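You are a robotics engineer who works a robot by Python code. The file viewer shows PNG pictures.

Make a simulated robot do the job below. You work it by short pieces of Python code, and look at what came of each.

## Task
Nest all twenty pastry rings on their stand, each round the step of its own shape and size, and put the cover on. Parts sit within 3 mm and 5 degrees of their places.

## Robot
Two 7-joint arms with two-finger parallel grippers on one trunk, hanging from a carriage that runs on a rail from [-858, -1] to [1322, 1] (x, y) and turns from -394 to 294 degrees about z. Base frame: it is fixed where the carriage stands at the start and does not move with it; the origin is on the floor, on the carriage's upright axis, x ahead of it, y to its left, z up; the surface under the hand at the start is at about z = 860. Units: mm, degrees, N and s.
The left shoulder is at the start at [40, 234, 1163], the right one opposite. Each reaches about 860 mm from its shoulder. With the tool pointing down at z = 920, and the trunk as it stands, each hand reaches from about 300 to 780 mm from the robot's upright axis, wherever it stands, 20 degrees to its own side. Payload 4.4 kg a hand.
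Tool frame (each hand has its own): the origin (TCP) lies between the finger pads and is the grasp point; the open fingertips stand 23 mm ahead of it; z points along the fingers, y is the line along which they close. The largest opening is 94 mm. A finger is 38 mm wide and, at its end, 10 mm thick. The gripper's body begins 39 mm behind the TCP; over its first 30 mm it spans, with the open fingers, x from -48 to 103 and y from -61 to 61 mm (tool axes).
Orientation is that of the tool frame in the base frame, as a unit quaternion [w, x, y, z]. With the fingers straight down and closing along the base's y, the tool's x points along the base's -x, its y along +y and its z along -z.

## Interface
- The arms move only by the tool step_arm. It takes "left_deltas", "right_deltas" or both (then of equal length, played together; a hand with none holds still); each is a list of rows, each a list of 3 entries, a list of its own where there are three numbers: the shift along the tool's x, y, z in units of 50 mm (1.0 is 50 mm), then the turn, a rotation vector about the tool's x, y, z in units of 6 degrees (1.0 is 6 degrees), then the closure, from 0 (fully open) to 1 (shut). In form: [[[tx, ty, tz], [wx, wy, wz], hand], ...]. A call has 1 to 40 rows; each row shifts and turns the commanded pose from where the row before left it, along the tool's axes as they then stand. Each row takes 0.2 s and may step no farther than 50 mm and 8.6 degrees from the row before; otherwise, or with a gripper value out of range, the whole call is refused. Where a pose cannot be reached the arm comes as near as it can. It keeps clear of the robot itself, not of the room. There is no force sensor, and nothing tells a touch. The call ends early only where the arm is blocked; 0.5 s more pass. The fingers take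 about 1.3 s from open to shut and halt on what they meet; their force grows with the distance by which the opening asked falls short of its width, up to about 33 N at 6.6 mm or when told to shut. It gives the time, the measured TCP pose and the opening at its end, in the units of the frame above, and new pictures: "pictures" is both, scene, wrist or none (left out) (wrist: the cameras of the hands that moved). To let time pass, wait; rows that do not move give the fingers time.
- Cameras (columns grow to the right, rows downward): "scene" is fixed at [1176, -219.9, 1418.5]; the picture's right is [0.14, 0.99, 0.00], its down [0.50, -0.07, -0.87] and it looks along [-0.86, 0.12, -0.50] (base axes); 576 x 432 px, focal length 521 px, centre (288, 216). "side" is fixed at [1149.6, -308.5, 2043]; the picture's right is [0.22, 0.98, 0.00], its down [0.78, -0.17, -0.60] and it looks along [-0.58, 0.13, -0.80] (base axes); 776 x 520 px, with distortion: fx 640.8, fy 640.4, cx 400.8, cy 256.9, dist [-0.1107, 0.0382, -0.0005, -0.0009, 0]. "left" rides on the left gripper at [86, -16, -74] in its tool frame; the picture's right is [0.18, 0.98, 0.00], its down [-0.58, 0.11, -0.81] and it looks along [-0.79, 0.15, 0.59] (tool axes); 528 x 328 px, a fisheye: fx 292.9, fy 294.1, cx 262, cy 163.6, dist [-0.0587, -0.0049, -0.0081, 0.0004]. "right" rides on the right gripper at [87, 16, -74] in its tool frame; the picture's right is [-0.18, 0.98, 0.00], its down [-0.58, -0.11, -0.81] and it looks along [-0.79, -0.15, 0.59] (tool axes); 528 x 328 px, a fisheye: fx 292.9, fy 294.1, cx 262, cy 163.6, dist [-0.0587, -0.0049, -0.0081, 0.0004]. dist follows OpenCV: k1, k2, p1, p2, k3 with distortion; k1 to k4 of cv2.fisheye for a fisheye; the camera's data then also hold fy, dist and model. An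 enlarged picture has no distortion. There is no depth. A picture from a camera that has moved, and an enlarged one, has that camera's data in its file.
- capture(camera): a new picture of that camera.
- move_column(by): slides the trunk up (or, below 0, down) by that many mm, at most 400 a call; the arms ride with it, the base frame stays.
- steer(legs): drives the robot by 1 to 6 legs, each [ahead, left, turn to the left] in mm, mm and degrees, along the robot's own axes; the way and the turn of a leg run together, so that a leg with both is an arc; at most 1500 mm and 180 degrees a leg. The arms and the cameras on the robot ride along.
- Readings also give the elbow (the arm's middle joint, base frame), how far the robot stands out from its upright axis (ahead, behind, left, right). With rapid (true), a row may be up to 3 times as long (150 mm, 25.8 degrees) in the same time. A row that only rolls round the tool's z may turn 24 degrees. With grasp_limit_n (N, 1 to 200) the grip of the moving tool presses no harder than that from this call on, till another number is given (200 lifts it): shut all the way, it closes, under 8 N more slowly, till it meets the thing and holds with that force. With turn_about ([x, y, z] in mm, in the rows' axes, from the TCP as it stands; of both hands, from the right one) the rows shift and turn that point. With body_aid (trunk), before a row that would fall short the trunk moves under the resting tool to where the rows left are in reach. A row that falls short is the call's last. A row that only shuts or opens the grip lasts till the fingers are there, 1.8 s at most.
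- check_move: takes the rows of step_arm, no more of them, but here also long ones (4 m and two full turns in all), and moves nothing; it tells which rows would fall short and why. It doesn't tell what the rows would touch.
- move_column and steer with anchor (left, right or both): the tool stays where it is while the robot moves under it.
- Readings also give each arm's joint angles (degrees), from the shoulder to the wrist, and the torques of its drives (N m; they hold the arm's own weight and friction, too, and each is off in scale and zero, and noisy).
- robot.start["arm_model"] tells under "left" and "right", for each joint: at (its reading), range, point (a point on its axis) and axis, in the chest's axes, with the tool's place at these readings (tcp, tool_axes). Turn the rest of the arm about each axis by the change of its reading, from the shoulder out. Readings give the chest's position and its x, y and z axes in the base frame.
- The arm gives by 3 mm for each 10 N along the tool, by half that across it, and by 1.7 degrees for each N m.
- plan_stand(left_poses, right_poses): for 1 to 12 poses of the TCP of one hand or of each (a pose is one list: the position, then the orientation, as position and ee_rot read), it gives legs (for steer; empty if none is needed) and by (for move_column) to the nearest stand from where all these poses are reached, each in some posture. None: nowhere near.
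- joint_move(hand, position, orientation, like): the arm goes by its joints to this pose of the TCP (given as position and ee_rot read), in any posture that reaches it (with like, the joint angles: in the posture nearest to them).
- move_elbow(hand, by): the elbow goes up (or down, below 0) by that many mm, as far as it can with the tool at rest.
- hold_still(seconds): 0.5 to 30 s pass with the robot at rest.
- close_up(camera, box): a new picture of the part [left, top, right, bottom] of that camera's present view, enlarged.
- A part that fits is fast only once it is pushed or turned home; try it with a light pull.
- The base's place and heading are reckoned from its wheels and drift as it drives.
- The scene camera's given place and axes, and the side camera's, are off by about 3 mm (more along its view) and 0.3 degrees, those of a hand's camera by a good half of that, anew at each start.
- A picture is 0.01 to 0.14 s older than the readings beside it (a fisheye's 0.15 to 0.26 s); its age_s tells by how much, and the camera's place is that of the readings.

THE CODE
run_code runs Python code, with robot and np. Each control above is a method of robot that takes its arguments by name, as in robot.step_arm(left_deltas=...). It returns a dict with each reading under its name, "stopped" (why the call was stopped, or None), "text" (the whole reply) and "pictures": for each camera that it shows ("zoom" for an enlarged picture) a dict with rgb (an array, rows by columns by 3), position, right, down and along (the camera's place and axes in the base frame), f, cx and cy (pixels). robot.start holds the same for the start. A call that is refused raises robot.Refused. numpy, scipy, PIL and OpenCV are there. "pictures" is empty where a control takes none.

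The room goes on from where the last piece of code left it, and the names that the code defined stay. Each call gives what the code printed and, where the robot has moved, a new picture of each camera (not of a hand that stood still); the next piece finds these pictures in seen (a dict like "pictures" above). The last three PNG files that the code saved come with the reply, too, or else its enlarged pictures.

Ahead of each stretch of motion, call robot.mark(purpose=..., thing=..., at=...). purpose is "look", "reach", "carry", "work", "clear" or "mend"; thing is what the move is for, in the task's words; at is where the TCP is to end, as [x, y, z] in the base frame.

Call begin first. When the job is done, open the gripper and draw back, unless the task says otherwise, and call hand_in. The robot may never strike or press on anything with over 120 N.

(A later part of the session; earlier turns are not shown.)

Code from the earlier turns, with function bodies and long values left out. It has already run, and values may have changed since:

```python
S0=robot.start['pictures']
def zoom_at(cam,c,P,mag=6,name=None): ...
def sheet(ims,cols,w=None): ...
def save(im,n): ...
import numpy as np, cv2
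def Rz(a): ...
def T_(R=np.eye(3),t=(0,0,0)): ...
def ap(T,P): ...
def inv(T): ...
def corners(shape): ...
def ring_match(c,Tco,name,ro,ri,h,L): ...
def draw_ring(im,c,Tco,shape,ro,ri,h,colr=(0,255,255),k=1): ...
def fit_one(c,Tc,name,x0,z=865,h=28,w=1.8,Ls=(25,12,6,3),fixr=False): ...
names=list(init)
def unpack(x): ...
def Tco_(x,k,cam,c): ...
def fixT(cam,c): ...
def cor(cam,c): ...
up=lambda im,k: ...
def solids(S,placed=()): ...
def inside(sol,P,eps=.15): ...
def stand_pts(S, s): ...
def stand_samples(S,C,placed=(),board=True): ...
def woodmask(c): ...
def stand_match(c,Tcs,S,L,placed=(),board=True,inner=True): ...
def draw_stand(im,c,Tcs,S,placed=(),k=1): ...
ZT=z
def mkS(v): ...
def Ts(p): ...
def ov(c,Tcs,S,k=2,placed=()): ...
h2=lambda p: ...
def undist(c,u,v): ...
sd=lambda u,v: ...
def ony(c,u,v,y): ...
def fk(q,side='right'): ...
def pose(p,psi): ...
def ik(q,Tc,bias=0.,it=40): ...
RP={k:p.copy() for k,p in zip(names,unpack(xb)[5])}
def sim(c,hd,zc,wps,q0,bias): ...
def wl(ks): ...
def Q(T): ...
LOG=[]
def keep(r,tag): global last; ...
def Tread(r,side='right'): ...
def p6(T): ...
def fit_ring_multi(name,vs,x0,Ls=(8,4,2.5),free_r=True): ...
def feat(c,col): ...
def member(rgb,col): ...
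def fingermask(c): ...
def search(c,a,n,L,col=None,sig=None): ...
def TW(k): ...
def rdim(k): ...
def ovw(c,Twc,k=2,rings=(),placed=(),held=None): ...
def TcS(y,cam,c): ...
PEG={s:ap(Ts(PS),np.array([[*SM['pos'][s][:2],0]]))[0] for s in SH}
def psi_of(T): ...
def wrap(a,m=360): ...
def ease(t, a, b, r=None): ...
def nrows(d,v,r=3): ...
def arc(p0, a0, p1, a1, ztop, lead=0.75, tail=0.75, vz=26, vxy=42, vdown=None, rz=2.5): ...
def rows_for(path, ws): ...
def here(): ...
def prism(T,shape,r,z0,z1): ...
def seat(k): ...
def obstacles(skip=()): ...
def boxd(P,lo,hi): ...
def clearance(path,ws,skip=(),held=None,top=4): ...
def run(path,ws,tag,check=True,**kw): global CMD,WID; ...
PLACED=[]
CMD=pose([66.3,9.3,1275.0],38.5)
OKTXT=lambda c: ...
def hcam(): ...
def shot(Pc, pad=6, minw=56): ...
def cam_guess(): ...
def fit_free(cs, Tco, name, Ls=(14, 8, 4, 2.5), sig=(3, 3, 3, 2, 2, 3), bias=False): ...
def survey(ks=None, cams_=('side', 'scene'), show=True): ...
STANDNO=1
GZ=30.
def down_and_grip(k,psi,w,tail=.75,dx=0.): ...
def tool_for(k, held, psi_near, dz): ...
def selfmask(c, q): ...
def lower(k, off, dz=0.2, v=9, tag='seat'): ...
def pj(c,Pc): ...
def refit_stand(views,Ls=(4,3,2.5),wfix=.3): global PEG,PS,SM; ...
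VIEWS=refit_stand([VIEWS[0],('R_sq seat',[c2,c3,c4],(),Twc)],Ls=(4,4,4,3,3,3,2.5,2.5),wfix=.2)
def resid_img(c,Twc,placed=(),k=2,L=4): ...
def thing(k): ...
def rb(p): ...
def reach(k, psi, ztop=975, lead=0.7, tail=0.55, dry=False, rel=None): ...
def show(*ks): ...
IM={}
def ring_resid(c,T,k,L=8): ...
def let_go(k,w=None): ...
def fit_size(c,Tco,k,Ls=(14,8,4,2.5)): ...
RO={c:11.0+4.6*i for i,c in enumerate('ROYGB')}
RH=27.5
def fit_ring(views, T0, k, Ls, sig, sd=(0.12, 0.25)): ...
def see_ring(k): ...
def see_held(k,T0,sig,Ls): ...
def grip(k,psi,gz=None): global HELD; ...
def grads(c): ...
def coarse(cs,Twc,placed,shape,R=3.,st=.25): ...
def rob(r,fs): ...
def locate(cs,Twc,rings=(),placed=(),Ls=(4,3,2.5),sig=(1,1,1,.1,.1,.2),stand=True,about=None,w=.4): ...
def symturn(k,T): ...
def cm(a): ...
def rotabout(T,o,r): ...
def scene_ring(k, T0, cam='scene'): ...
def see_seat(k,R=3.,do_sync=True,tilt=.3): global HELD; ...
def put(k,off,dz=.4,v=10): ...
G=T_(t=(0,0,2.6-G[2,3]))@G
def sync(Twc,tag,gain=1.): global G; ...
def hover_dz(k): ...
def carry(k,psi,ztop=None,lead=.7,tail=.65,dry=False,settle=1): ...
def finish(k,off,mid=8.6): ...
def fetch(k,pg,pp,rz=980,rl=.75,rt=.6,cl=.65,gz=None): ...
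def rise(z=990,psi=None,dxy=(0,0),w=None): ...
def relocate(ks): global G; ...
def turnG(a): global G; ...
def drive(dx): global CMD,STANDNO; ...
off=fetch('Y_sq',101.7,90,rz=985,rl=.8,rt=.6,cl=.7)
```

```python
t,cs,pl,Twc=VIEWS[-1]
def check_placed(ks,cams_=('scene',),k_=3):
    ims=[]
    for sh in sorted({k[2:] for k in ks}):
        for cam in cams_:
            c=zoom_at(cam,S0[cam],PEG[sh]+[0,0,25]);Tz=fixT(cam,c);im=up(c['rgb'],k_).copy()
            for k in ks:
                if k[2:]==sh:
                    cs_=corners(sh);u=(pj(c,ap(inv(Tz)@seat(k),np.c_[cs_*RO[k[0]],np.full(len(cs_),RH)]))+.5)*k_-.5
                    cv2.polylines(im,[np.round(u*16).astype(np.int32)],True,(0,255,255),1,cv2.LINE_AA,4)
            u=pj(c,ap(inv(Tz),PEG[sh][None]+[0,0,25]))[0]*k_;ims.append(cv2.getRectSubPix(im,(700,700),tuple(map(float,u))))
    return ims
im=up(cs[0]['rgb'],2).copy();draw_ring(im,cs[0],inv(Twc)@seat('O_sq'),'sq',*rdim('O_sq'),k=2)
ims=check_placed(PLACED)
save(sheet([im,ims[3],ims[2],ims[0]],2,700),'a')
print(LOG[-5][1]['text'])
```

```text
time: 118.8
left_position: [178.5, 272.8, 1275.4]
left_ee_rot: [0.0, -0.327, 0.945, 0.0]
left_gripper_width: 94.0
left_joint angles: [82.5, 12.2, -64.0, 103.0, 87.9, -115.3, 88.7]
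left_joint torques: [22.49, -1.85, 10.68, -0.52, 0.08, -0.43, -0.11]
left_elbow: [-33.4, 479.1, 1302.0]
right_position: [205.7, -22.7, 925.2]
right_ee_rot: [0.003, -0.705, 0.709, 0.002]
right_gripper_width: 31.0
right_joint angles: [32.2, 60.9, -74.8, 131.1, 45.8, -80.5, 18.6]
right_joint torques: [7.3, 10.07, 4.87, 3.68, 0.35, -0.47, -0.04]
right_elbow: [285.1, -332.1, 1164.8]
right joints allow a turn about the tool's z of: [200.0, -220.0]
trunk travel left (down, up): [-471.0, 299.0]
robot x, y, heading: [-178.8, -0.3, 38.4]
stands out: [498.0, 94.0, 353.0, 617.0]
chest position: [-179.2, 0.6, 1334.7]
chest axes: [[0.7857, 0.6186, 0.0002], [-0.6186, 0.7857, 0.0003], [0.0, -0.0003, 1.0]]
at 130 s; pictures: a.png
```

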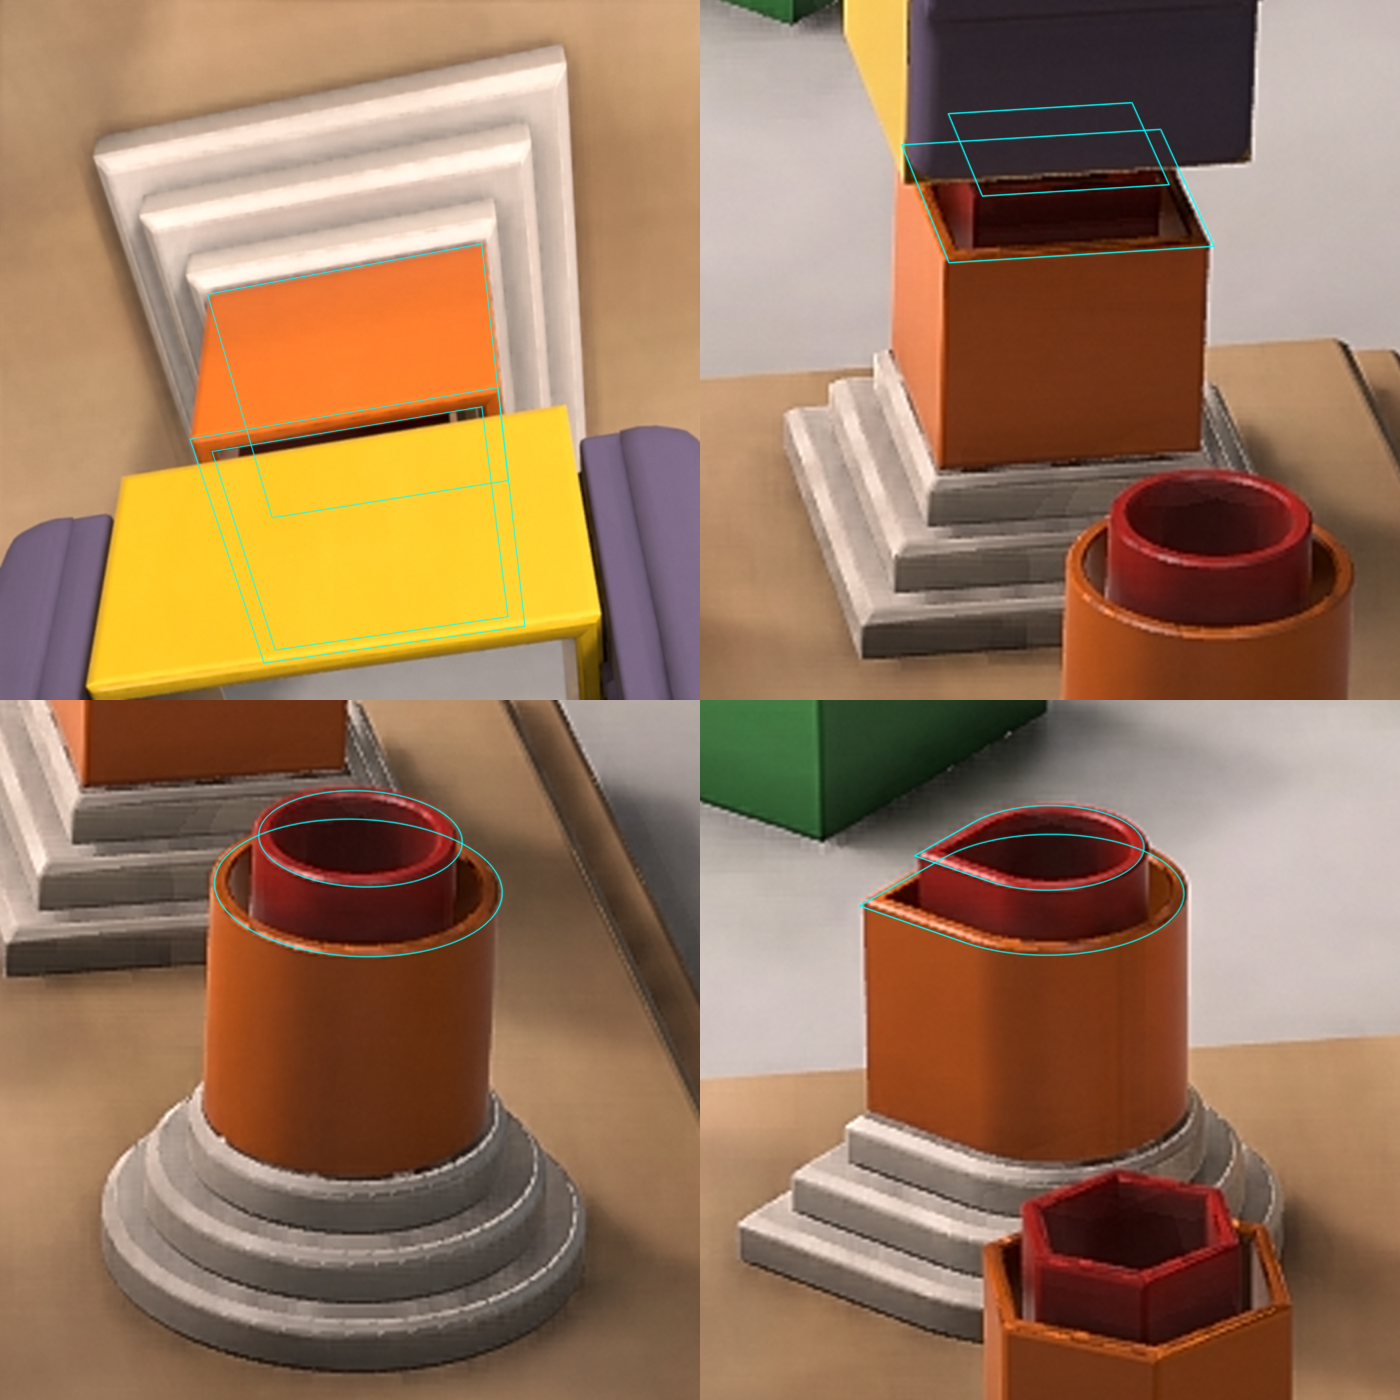

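```python
_j=open('job3.py').read().replace("Ta,qa,da,_=fit_ring([(ch,Twc,1)],T0,k,(8,4,2.5),(.8,.8,.6,tilt,tilt,1))","Ta,qa,da,_=fit_ring([(ch,Twc,1)],T0,k,(8,4,2.5) if tilt<1 else (30,14,7,4,2.5),(.8,.8,.6 if tilt<1 else 2,tilt,tilt,1))").replace("    assert n1>25","    assert qa[0][0]>=15\n    assert n1>25")
open('job3.py','w').write(_j);exec(_j)
off=finish('Y_sq',off);IM['prev']=IM['stand']
let_go('Y_sq',w=2*RO['Y']+17)
off=fetch('Y_drop',33.3,90,rz=985,rl=.85,rt=.6,cl=.6);show('prev','see','stand','held')
```

```text
seat Y_sq t=131.2 stop: None [205.7, -20.7, 928.4] [-0.001, -0.707, 0.707, -0.001] w 40.1 q [ 33  60 -75 131  46 -81  19] el [286.9, -330.4, 1162.0]
   reading-cmd (base) [-0.56 -1.99  0.85] rot(tool) [-0.    0.16  0.08] rows 6
stand: coarse [ 0.66  0.42 -1.63] 0.76/0.72 own [ 0.62  0.43 -2.34] all [ 0.65  0.19 -1.86] 294 0.80 final [ 0.62  0.22 -1.91] 80 0.91 rot [-0.03 -0.01  0.05]
hand: world off [0.65 0.52 6.61] [(76, 0.23)] [-0.03  0.03] in hand [  0.28  -0.63 -29.14   0.22  -0.2  -89.9 ]
scene: differs by [-0.42 -0.02  0.78] [(21, 0.16)]
OFF Y_sq [ 0.51  0.3   7.2   0.23  0.01 -0.01] world [0.51 0.3  7.2 ]
seat Y_sq t=132.1 stop: None [206.3, -18.9, 922.2] [-0.001, -0.707, 0.707, -0.001] w 40.1 q [ 32  60 -75 130  46 -81  18] el [285.0, -326.4, 1158.2]
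   reading-cmd (base) [ 0.35 -0.    2.07] rot(tool) [-0.    0.16  0.09] rows 4
stand: coarse [0.42 1.23 0.05] 0.86/0.62 own [0.24 0.84 0.52] all [0.18 0.33 1.26] 283 0.73 final [0.23 0.32 1.24] 70 0.96 rot [-0.03  0.   -0.  ]
hand: world off [0.59 0.76 0.34] [(62, 0.2)] [-0.02 -0.02] in hand [  0.38  -0.65 -29.23   0.39  -0.42 -89.83]
scene: differs by [-0.32 -0.38  0.44] [(18, 0.14)]
OFF Y_sq [ 0.5   0.4   0.78  0.49 -0.02  0.03] world [0.5  0.4  0.78]
open Y_sq t=133.1 stop: None [205.4, -19.3, 920.6] [-0.002, -0.707, 0.707, -0.001] w 57.1 q [ 32  60 -75 130  46 -81  18] el [285.2, -325.3, 1156.6]
   reading-cmd (base) [-0.55 -0.4   0.47] rot(tool) [-0.08  0.24  0.09] rows 1
clear [('Y_sq', (8.4, 'tip', 2.0)), ('peg_sq', (10.5, 'tip', 0.5)), ('O_sq', (13.0, 'tip', 0.5)), ('Y_drop', (15.1, 'tip', 19.0))] 20
reach Y_drop t=137.3 stop: None [581.8, 6.1, 921.5] [-0.002, -0.288, 0.958, 0.0] w 57.1 q [ 54  42 -60  52  67 -77  10] el [336.9, -190.1, 1169.4]
   reading-cmd (base) [-0.14 -3.73  1.21] rot(tool) [-0.07  0.22  0.07] rows 20
see Y_drop [(105, 0.14)] off(world) [-2.21  0.93  0.53] yaw 0.1 size [0.03 0.05]
clear [('Y_drop', (7.8, 'tip', 2.5)), ('B_round', (58.8, 'rail', 5.0)), ('Y_hex', (69.3, 'rail', 5.0))]
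grip Y_drop t=140.3 stop: None [578.7, 7.3, 889.6] [-0.002, -0.288, 0.958, 0.0] w 40.2 q [ 52  39 -60  47  67 -73   8] el [328.2, -174.8, 1156.1]
   reading-cmd (base) [-0.64 -4.04  1.78] rot(tool) [-0.07  0.22  0.17] rows 6
held Y_drop [(79, 0.29)] [   0.24   -0.58  -30.05   -0.     -0.02 -179.97] size [-0. -0.]
clear [('R_drop', (7.0, 'ring', 18.0)), ('O_drop', (13.0, 'ring', 18.0)), ('R_hex', (27.0, 'ring', 12.0)), ('peg_drop', (28.5, 'ring', 18.0))] 19
carry Y_drop t=144.2 stop: None [204.5, -111.5, 969.3] [0.001, 0.707, -0.707, 0.002] w 40.2 q [ 26  79 -71 141  47 -73  15] el [263.6, -408.7, 1248.4]
   reading-cmd (base) [-1.27 -1.09  2.19] rot(tool) [0.08 0.24 0.45] rows 19
stand: coarse [-1.62 -1.25  0.98] 0.62/0.30 own [-1.64 -1.35  0.9 ] all [-1.78 -1.2   1.12] 347 0.61 final [-1.78 -1.2   1.1 ] 125 0.41 rot [-0.2  -0.09 -0.03]
hand: world off [-1.73 -1.01 47.4 ] [(99, 0.41)] [-0.07 -0.07] in hand [   0.54   -0.59  -30.25    0.01    0.01 -179.89]
scene: differs by [ 0.6  -0.2  -1.27] [(17, 0.16)]
OFF Y_drop [ 0.82 -1.52 46.52  0.08 -0.2   0.05] world [-1.51 -0.83 46.52]
at 144 s; pictures: scene, right, side, a.png
```

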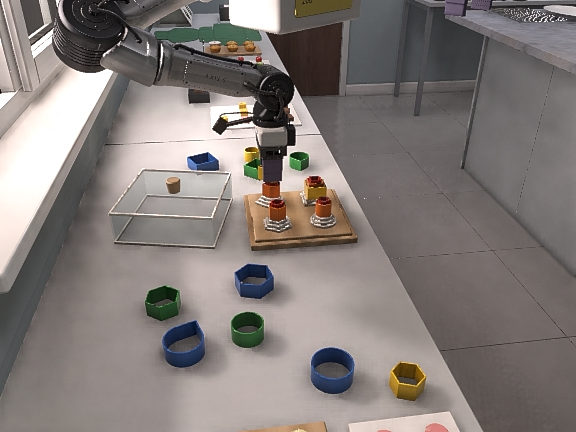

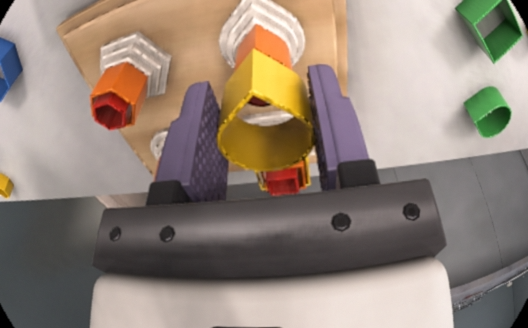

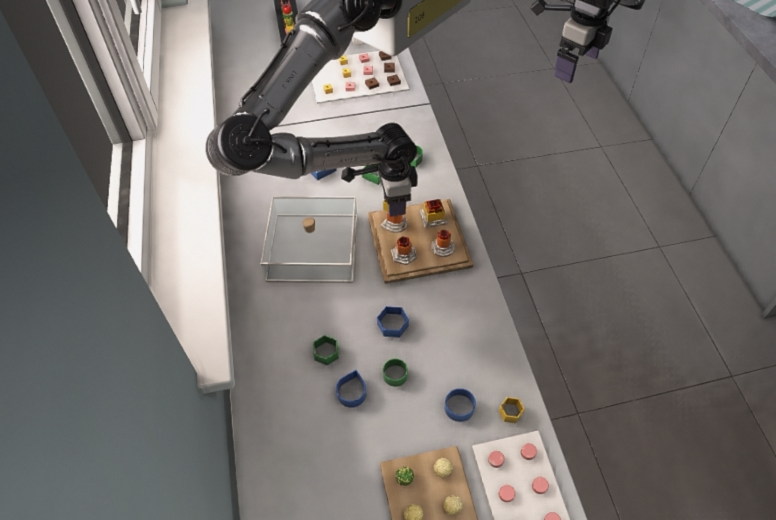

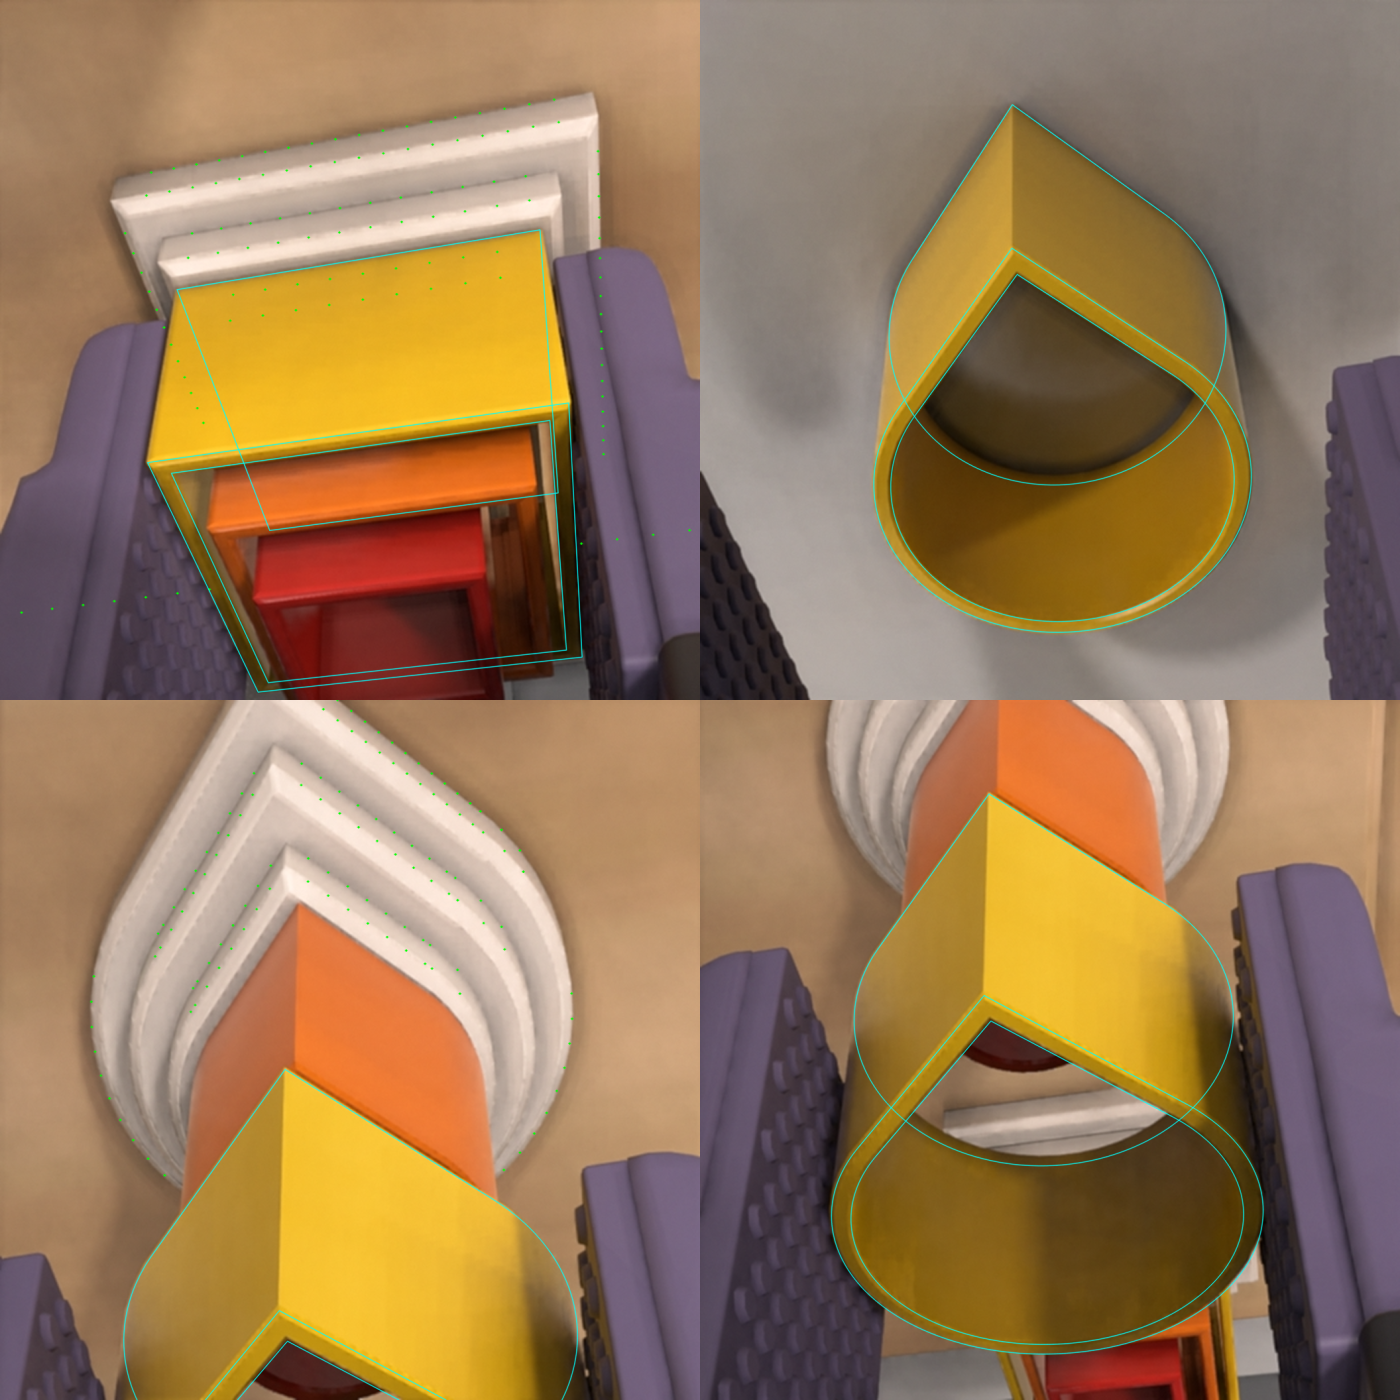

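```python
off=finish('Y_drop',off,mid=9.4);IM['prev']=IM['stand']
let_go('Y_drop',w=2*RO['Y']+17)
robot.mark(purpose='reach',thing=thing('Y_round'),at=rb([*RP['Y_round'][:2],ZT+GZ]))
rise(984,psi=60,dxy=(35,-15))
drive(-311)
relocate([k for k in names if k not in PLACED]);show('prev','rel')
```

```text
seat Y_drop t=145.5 stop: None [206.7, -111.5, 930.9] [0.001, 0.707, -0.707, 0.002] w 40.2 q [ 23  76 -73 136  43 -70  15] el [260.9, -401.6, 1226.7]
   reading-cmd (base) [-0.58 -1.93  0.9 ] rot(tool) [0.08 0.24 0.4 ] rows 6
stand: coarse [ 0.8  -1.3   1.13] 0.53/0.41 own [ 0.83 -1.24  0.57] all [ 1.05 -0.43 -0.97] 311 0.85 final [ 1.03 -0.41 -0.99] 136 0.58 rot [-0.21  0.08 -0.04]
hand: world off [ 0.78 -0.67  9.23] [(88, 0.2)] [-0.01 -0.02] in hand [   0.46   -0.63  -30.31    0.06   -0.1  -179.92]
scene: differs by [ 0.37  0.48 -0.6 ] [(17, 0.4)]
OFF Y_drop [ 0.23  0.89  8.67 -0.01 -0.17 -0.05] world [ 0.89 -0.23  8.67]
seat Y_drop t=146.4 stop: None [206.2, -110.6, 922.3] [0.002, 0.708, -0.706, 0.002] w 40.2 q [ 25  75 -76 135  42 -69  15] el [261.7, -400.9, 1226.3]
   reading-cmd (base) [-0.54 -1.16  0.99] rot(tool) [-0.    0.32  0.27] rows 4
stand: coarse [-0.11  0.42  1.39] 0.52/0.40 own [-0.08  0.41  1.23] all [0.03 1.   0.1 ] 271 0.55 final [0.05 1.   0.1 ] 115 0.55 rot [-0.14  0.11  0.17]
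hand: world off [0.28 0.57 0.62] [(71, 0.13)] [-0.01 -0.01] in hand [   0.52   -0.64  -30.33    0.39   -0.42 -179.97]
scene: differs by [ 0.3  -0.15 -0.58] [(13, 0.05)]
OFF Y_drop [-0.61  0.39  0.22  0.16  0.11  0.12] world [0.38 0.62 0.22]
open Y_drop t=147.4 stop: None [205.5, -110.4, 922.1] [0.002, 0.708, -0.706, 0.002] w 57.3 q [ 25  75 -76 135  42 -69  15] el [261.7, -400.9, 1226.3]
   reading-cmd (base) [-1.24 -0.96  0.79] rot(tool) [-0.    0.32  0.27] rows 1
clear [('Y_drop', (8.2, 'tip', 2.0)), ('peg_drop', (11.2, 'tip', 0.5)), ('O_drop', (12.8, 'tip', 2.0)), ('R_drop', (17.4, 'tip', 2.5))]
rise t=149.7 stop: None [241.4, -125.0, 981.5] [-0.001, -0.499, 0.866, -0.001] w 57.3 q [ 28  83 -68 138  54 -69  38] el [260.3, -418.4, 1277.4]
   reading-cmd (base) [-0.39 -0.67  2.1 ] rot(tool) [0.04 0.16 0.28] rows 10
steer t=152.1 stop: None [-66.8, -122.9, 981.3] [-0.002, -0.502, 0.865, -0.001] w 57.3 q [ 28  83 -69 138  54 -69  38] el [-44.3, -418.5, 1279.2]
[-178.8, -0.3, 38.4] [-485.1, -3.0, 38.5] 38.20163791984837 38.47099746966846
reading-cmd [-2.87 -0.55  1.9 ] -0.1944511459761884
relocate ['Y_round', 'G_sq', 'G_drop'] 277 0.60 [-0.11 -0.91 -0.33] [-0.13  0.07  0.12]
at 152 s; pictures: scene, right, left, side, a.png
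```

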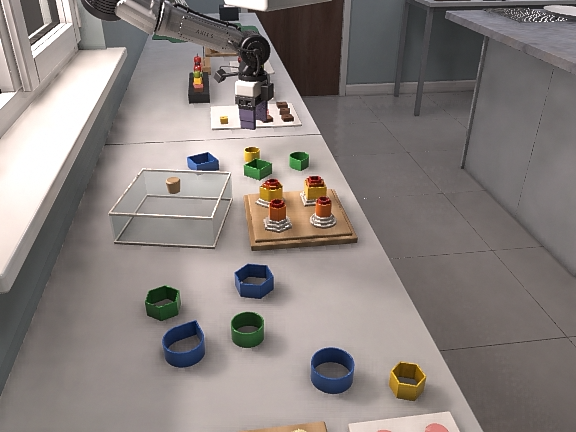

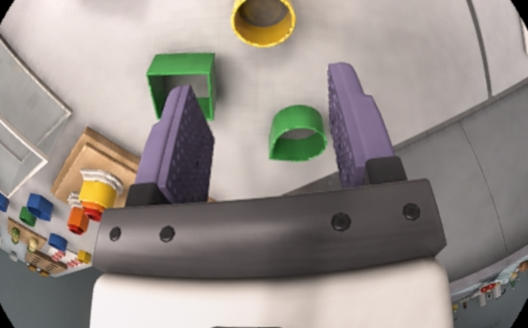

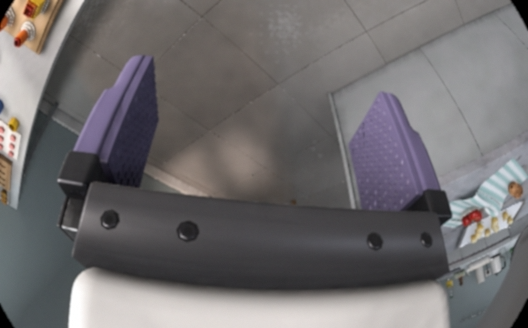

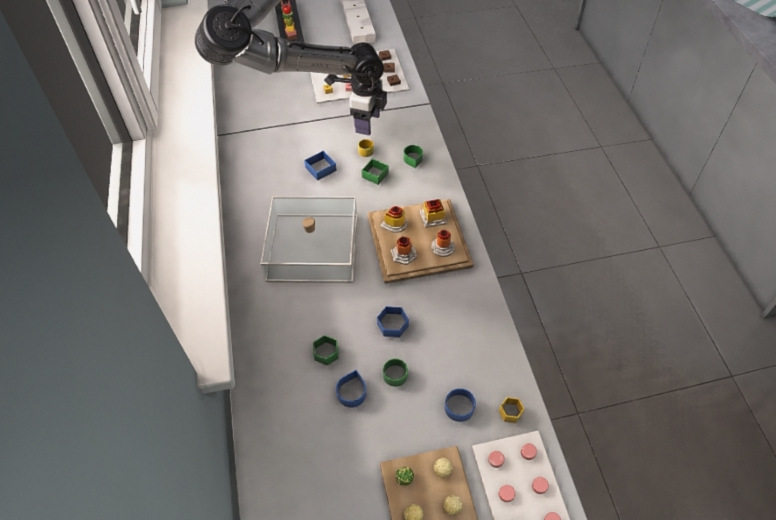

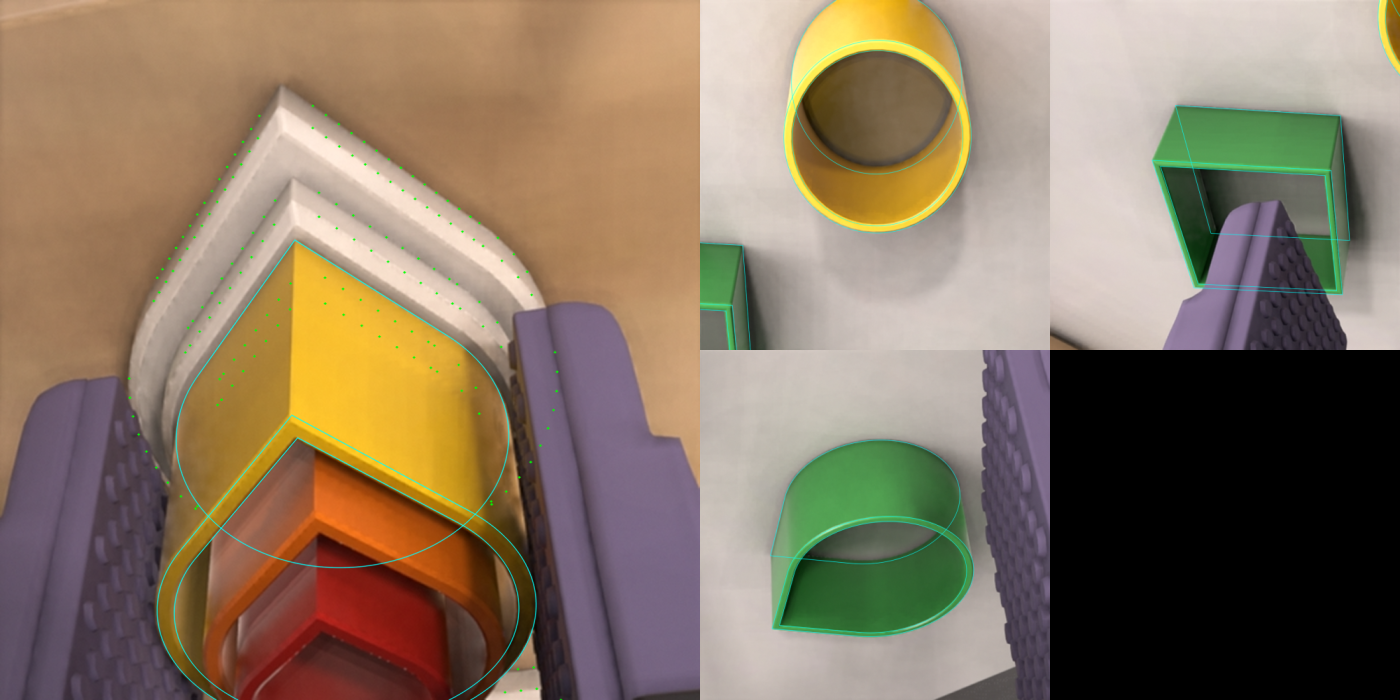

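```python
off=fetch('Y_round',30,5,rz=0,rt=.3,cl=.7);show('see','stand','scene','held')
```

```text
clear [('Y_round', (15.1, 'tip', 8.0)), ('G_sq', (34.8, 'tip', 8.0)), ('B_sq', (60.1, 'tip', 9.0)), ('G_drop', (66.8, 'tip', 9.0))] 9
reach Y_round t=154.2 stop: None [-74.0, -131.6, 922.2] [-0.003, -0.257, 0.966, -0.002] w 57.3 q [ 21  79 -70 132  46 -64  69] el [-48.0, -416.4, 1249.1]
   reading-cmd (base) [-4.52 -0.96  1.79] rot(tool) [0.13 0.39 0.32] rows 9
see Y_round [(94, 0.28)] off(world) [ 2.16 -0.06 -0.37] yaw 0.0 size [-0.03 -0.08]
clear [('Y_round', (7.8, 'tip', 2.5)), ('G_sq', (29.8, 'finger', 4.5)), ('B_sq', (54.0, 'rail', 5.0))]
grip Y_round t=157.3 stop: None [-70.9, -132.0, 888.2] [-0.003, -0.257, 0.966, -0.002] w 40.4 q [ 19  76 -71 126  44 -62  69] el [-50.5, -406.4, 1224.8]
   reading-cmd (base) [-3.23 -1.91  1.16] rot(tool) [0.13 0.39 0.32] rows 6
held Y_round [(90, 0.43)] [ -0.55  -0.61 -29.51   0.01  -0.05 -30.  ] size [0.02 0.09]
clear [('R_round', (7.0, 'ring', 19.0)), ('O_round', (13.0, 'ring', 19.0)), ('R_sq', (27.0, 'ring', 13.0)), ('peg_round', (28.5, 'ring', 19.0))] 20
carry Y_round t=161.4 stop: None [296.8, -18.9, 966.5] [-0.002, -0.043, 0.999, -0.003] w 40.4 q [ 56  45 -58  52  68 -81  35] el [35.7, -200.4, 1196.0]
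   reading-cmd (base) [-2.96 -1.4  -0.2 ] rot(tool) [0.33 0.24 0.19] rows 20
stand: coarse [ 0.29 -0.63  0.2 ] 0.78/0.43 own [ 0.1  -0.55  0.69] all [-0.05 -0.34  1.21] 204 0.57 final [-0.05 -0.33  1.2 ] 105 0.40 rot [-0.13  0.07  0.12]
hand: world off [-0.01 -0.39 47.9 ] [(80, 0.34)] [-0.05 -0.04] in hand [ -0.48  -0.61 -29.31   0.04  -0.22 -30.  ]
scene: differs by [ 1.01  0.04 -1.85] [(51, 0.65)]
OFF Y_round [-0.01 -0.39 47.9  -0.13 -0.15 -0.  ] world [-0.01 -0.39 47.9 ]
at 161 s; pictures: scene, right, side, a.png
```

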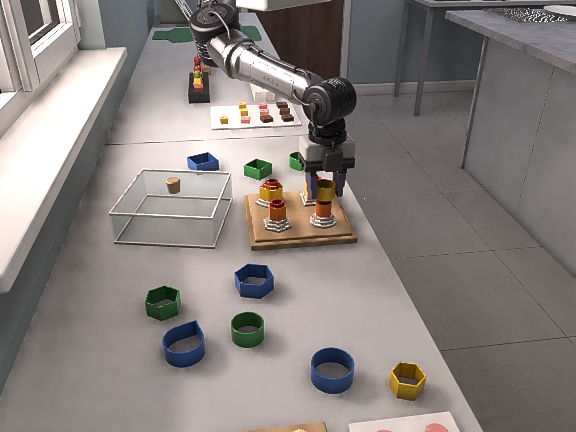

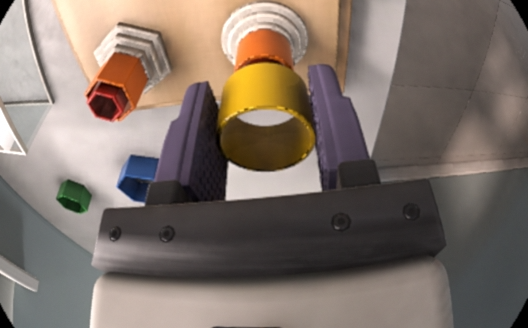

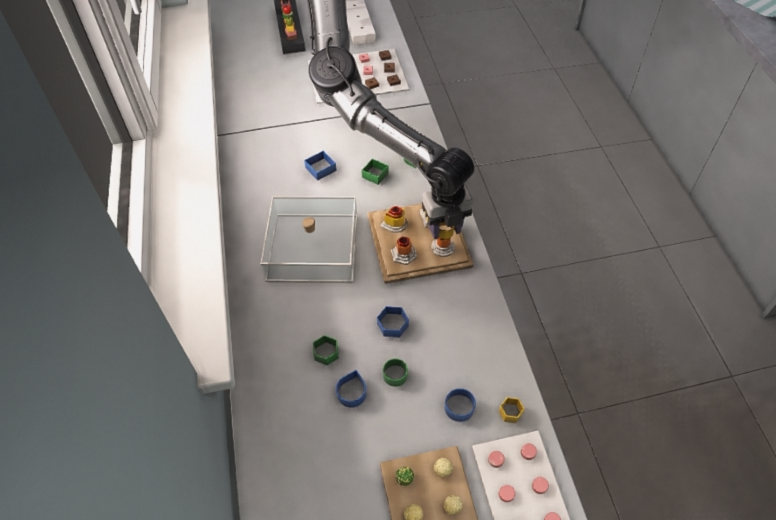

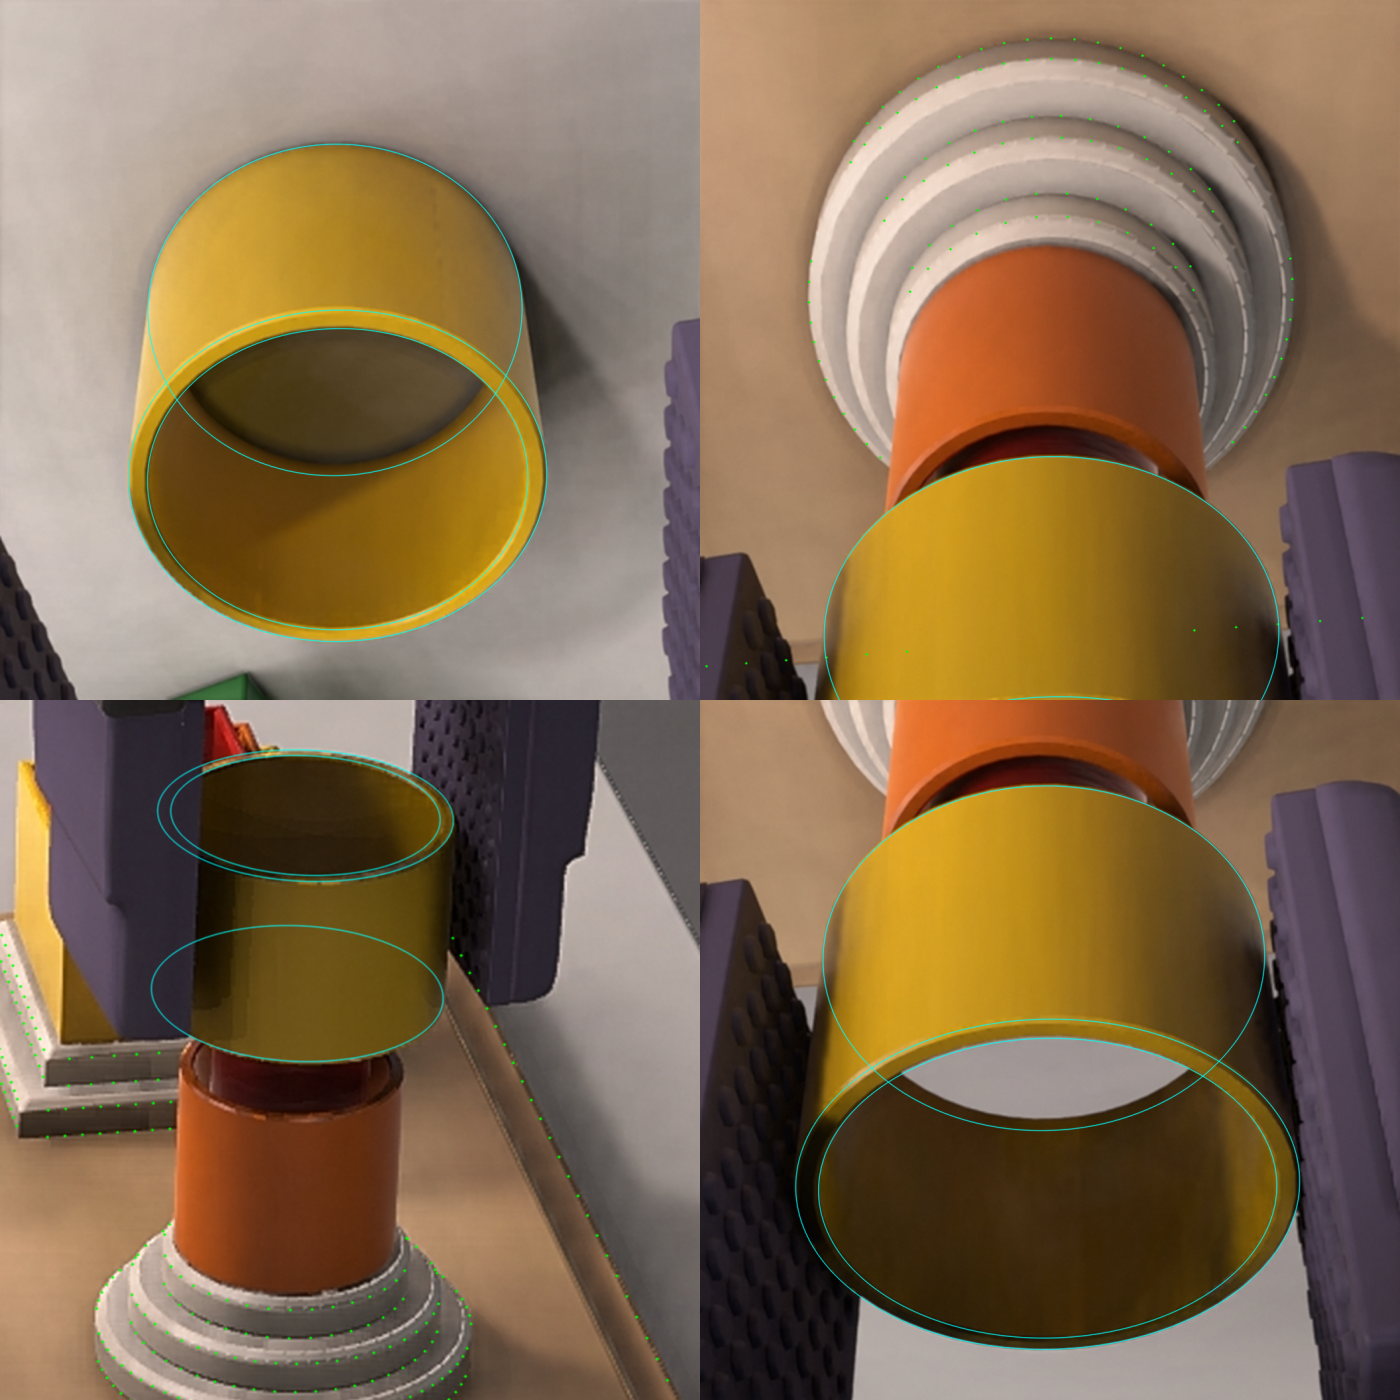

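```python
off[0]+=.6;off[2]-=1.4
r=put('Y_round',off,dz=9.4,v=13)
off=see_seat('Y_round',R=2.4);show('sc','stand','scene','held')
```

```text
seat Y_round t=162.7 stop: None [295.4, -19.7, 931.2] [-0.001, -0.043, 0.999, -0.003] w 40.4 q [ 54  43 -58  47  67 -77  33] el [30.9, -185.1, 1176.1]
   reading-cmd (base) [-3.77 -2.59  1.6 ] rot(tool) [0.34 0.13 0.19] rows 6
stand: coarse [-1.27 -0.08 -0.99] 0.63/0.26 own [-1.28 -0.18 -0.95] all [-1.19 -0.16 -1.07] 204 0.81 final [-1.2  -0.16 -1.07] 86 0.58 rot [-0.07  0.03  0.08]
hand: world off [-1.91 -0.15  9.79] [(71, 0.31)] [-0.03 -0.01] in hand [ -0.6   -0.62 -29.25   0.06  -0.35 -30.  ]
scene: differs by [ 0.74 -0.54 -1.47] [(38, 0.9)]
OFF Y_round [-1.91 -0.15  9.79 -0.07 -0.32  0.  ] world [-1.91 -0.15  9.79]
at 163 s; pictures: scene, right, side, a.png
```

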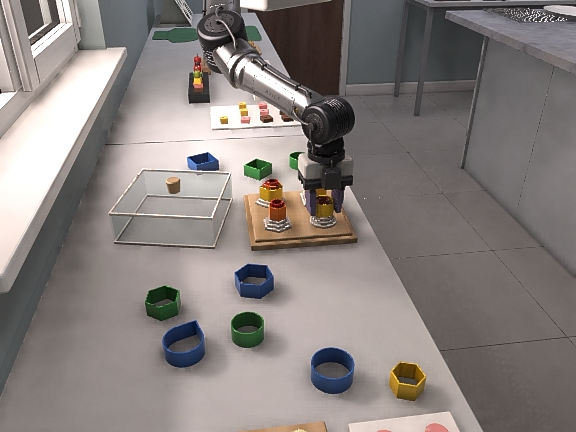

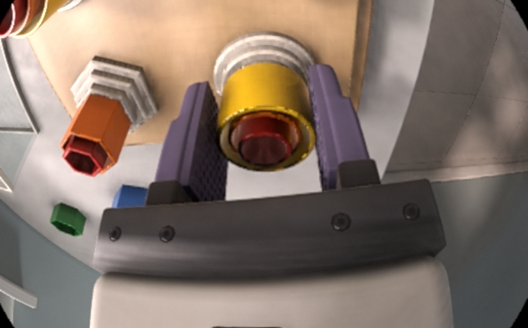

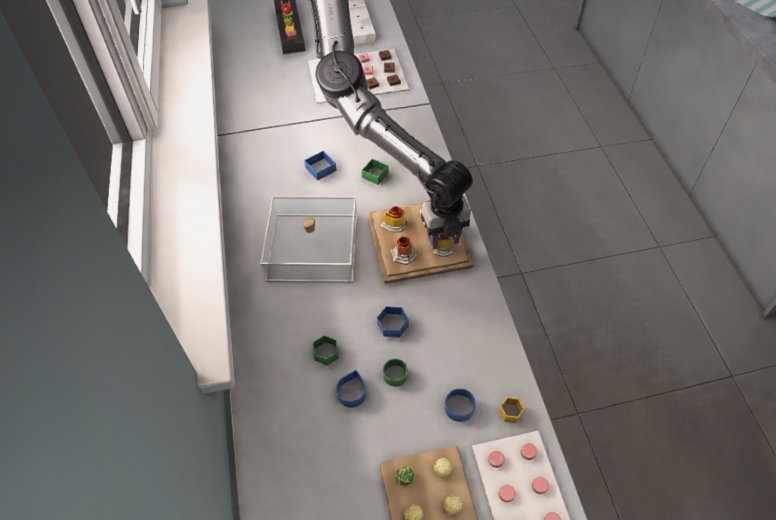

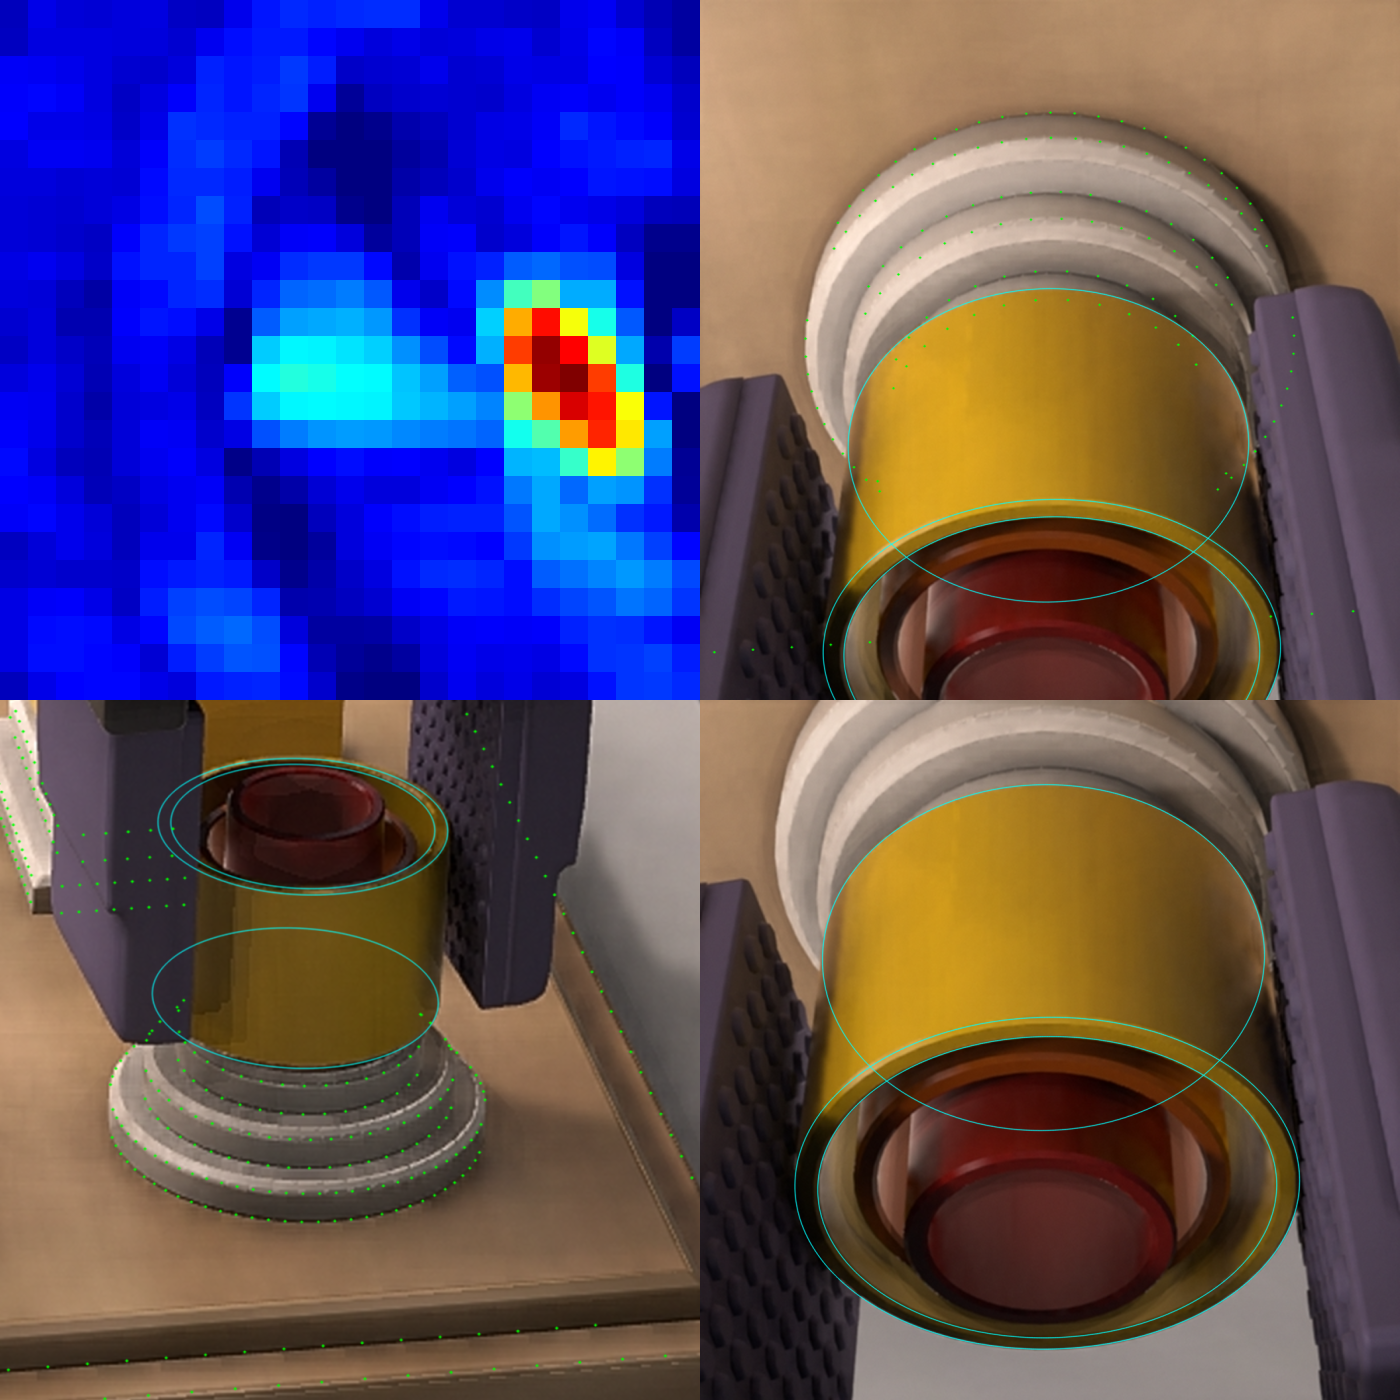

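```python
o=off.copy();o[0]=-1.0;o[1]=-.25;o[2]=9.2
r=put('Y_round',o,dz=.2)
off=see_seat('Y_round',R=2,tilt=1.5);IM['prev']=IM['stand'];IM['prev2']=IM['scene']
assert off[2]<2.5 and np.hypot(*off[:2])<1.8
let_go('Y_round',w=2*RO['Y']+17)
off=fetch('G_sq',46,0,rz=982,rl=.85,rt=.6,cl=.75);show('prev','prev2','see','stand','scene','held')
```

```text
seat Y_round t=163.7 stop: None [297.8, -19.4, 921.9] [-0.001, -0.043, 0.999, -0.003] w 40.4 q [ 54  42 -58  44  67 -76  32] el [31.4, -181.3, 1172.6]
   reading-cmd (base) [-2.37 -2.54  1.3 ] rot(tool) [0.34 0.13 0.19] rows 4
stand: coarse [-0.59  0.03  1.61] 0.46/0.32 own [-0.65 -0.21  1.56] all [-0.41 -0.23  1.13] 186 0.68 final [-0.41 -0.25  1.13] 75 0.69 rot [ 0.04 -0.   -0.08]
hand: world off [-1.49  0.07  1.71] [(48, 0.24)] [0.01 0.02] in hand [ -0.78  -0.45 -29.46   0.23  -0.13 -30.  ]
scene: differs by [ 1.32  0.19 -2.16] [(34, 0.23)]
OFF Y_round [-1.49  0.07  1.71  0.24 -0.16  0.  ] world [-1.49  0.07  1.71]
open Y_round t=164.5 stop: None [296.2, -19.6, 921.8] [-0.001, -0.043, 0.999, -0.003] w 57.4 q [ 54  41 -58  44  67 -76  31] el [28.1, -180.7, 1174.7]
   reading-cmd (base) [-3.97 -2.74  1.2 ] rot(tool) [0.34 0.13 0.19] rows 1
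clear [('Y_round', (7.9, 'tip', 1.5)), ('peg_round', (11.3, 'tip', 0.5)), ('O_round', (12.5, 'tip', 2.0)), ('G_sq', (15.1, 'tip', 17.0))] 18
reach G_sq t=168.3 stop: None [19.1, -123.8, 922.3] [-0.002, -0.39, 0.921, -0.001] w 66.3 q [ 27  77 -67 118  59 -63  38] el [-36.9, -402.6, 1247.0]
   reading-cmd (base) [-2.53 -1.87  3.15] rot(tool) [0.02 0.26 0.16] rows 18
see G_sq [(105, 0.19)] off(world) [-0.29 -0.05  0.31] yaw 0.3 size [-0.02 -0.03]
clear [('G_sq', (7.8, 'tip', 5.0)), ('G_drop', (36.6, 'finger', 5.0)), ('B_sq', (41.8, 'cam', 5.0))]
grip G_sq t=171.7 stop: None [18.3, -124.3, 887.6] [-0.003, -0.393, 0.919, 0.0] w 49.2 q [ 26  74 -68 114  57 -61  37] el [-39.8, -396.2, 1225.7]
   reading-cmd (base) [-2.53 -2.8   1.14] rot(tool) [-0.14  0.32  0.11] rows 6
held G_sq [(79, 0.47)] [  0.    -0.51 -29.35   0.01  -0.07   0.04] size [0.01 0.07]
clear [('R_sq', (7.0, 'ring', 15.0)), ('O_sq', (13.0, 'ring', 15.0)), ('Y_sq', (19.0, 'ring', 15.0)), ('peg_sq', (28.5, 'ring', 15.0))] 16
carry G_sq t=175.2 stop: None [206.6, -18.2, 967.2] [-0.001, -0.001, 1.0, -0.001] w 49.1 q [ 46  55 -56  81  68 -82  58] el [15.4, -276.2, 1187.1]
   reading-cmd (base) [-2.07 -1.47  1.93] rot(tool) [ 0.11  0.11 -0.09] rows 16
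stand: coarse [ 0.95  1.68 -1.46] 0.81/0.65 own [ 1.39  1.63 -2.21] all [ 1.54  1.77 -2.06] 237 0.66 final [ 1.54  1.83 -2.07] 88 0.28 rot [-0.15  0.23 -0.04]
hand: world off [ 1.71  1.7  50.43] [(69, 0.24)] [-0.03 -0.05] in hand [  0.29  -0.57 -29.35   0.01  -0.09  -0.02]
scene: differs by [0.07 1.38 0.45] [(41, 0.33)]
OFF G_sq [ 1.58  2.31 50.75 -0.14  0.14 -0.09] world [ 1.58  2.31 50.75]
at 175 s; pictures: scene, right, side
```

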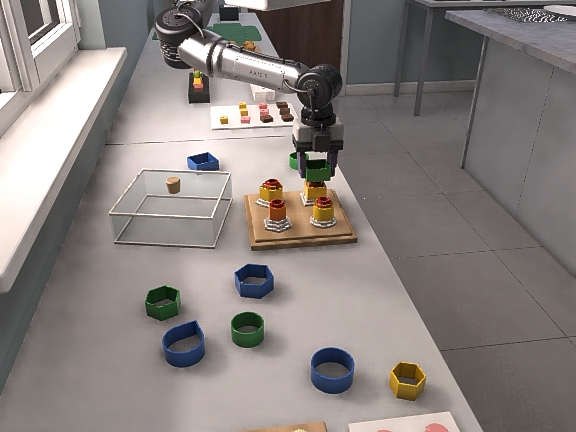

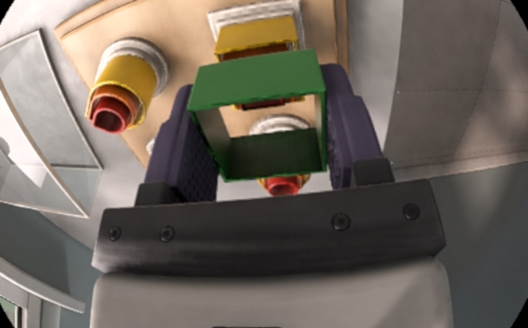

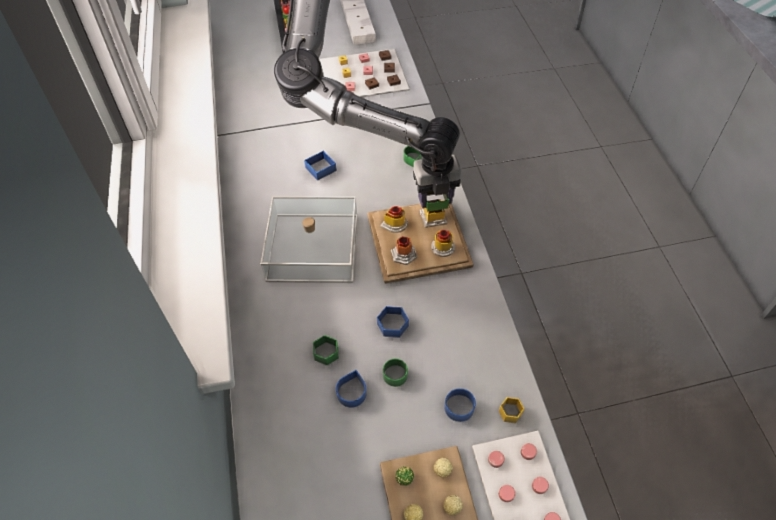

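```python
show('prev2','stand','scene','held')
```

```text
at 175 s; pictures: a.png
```

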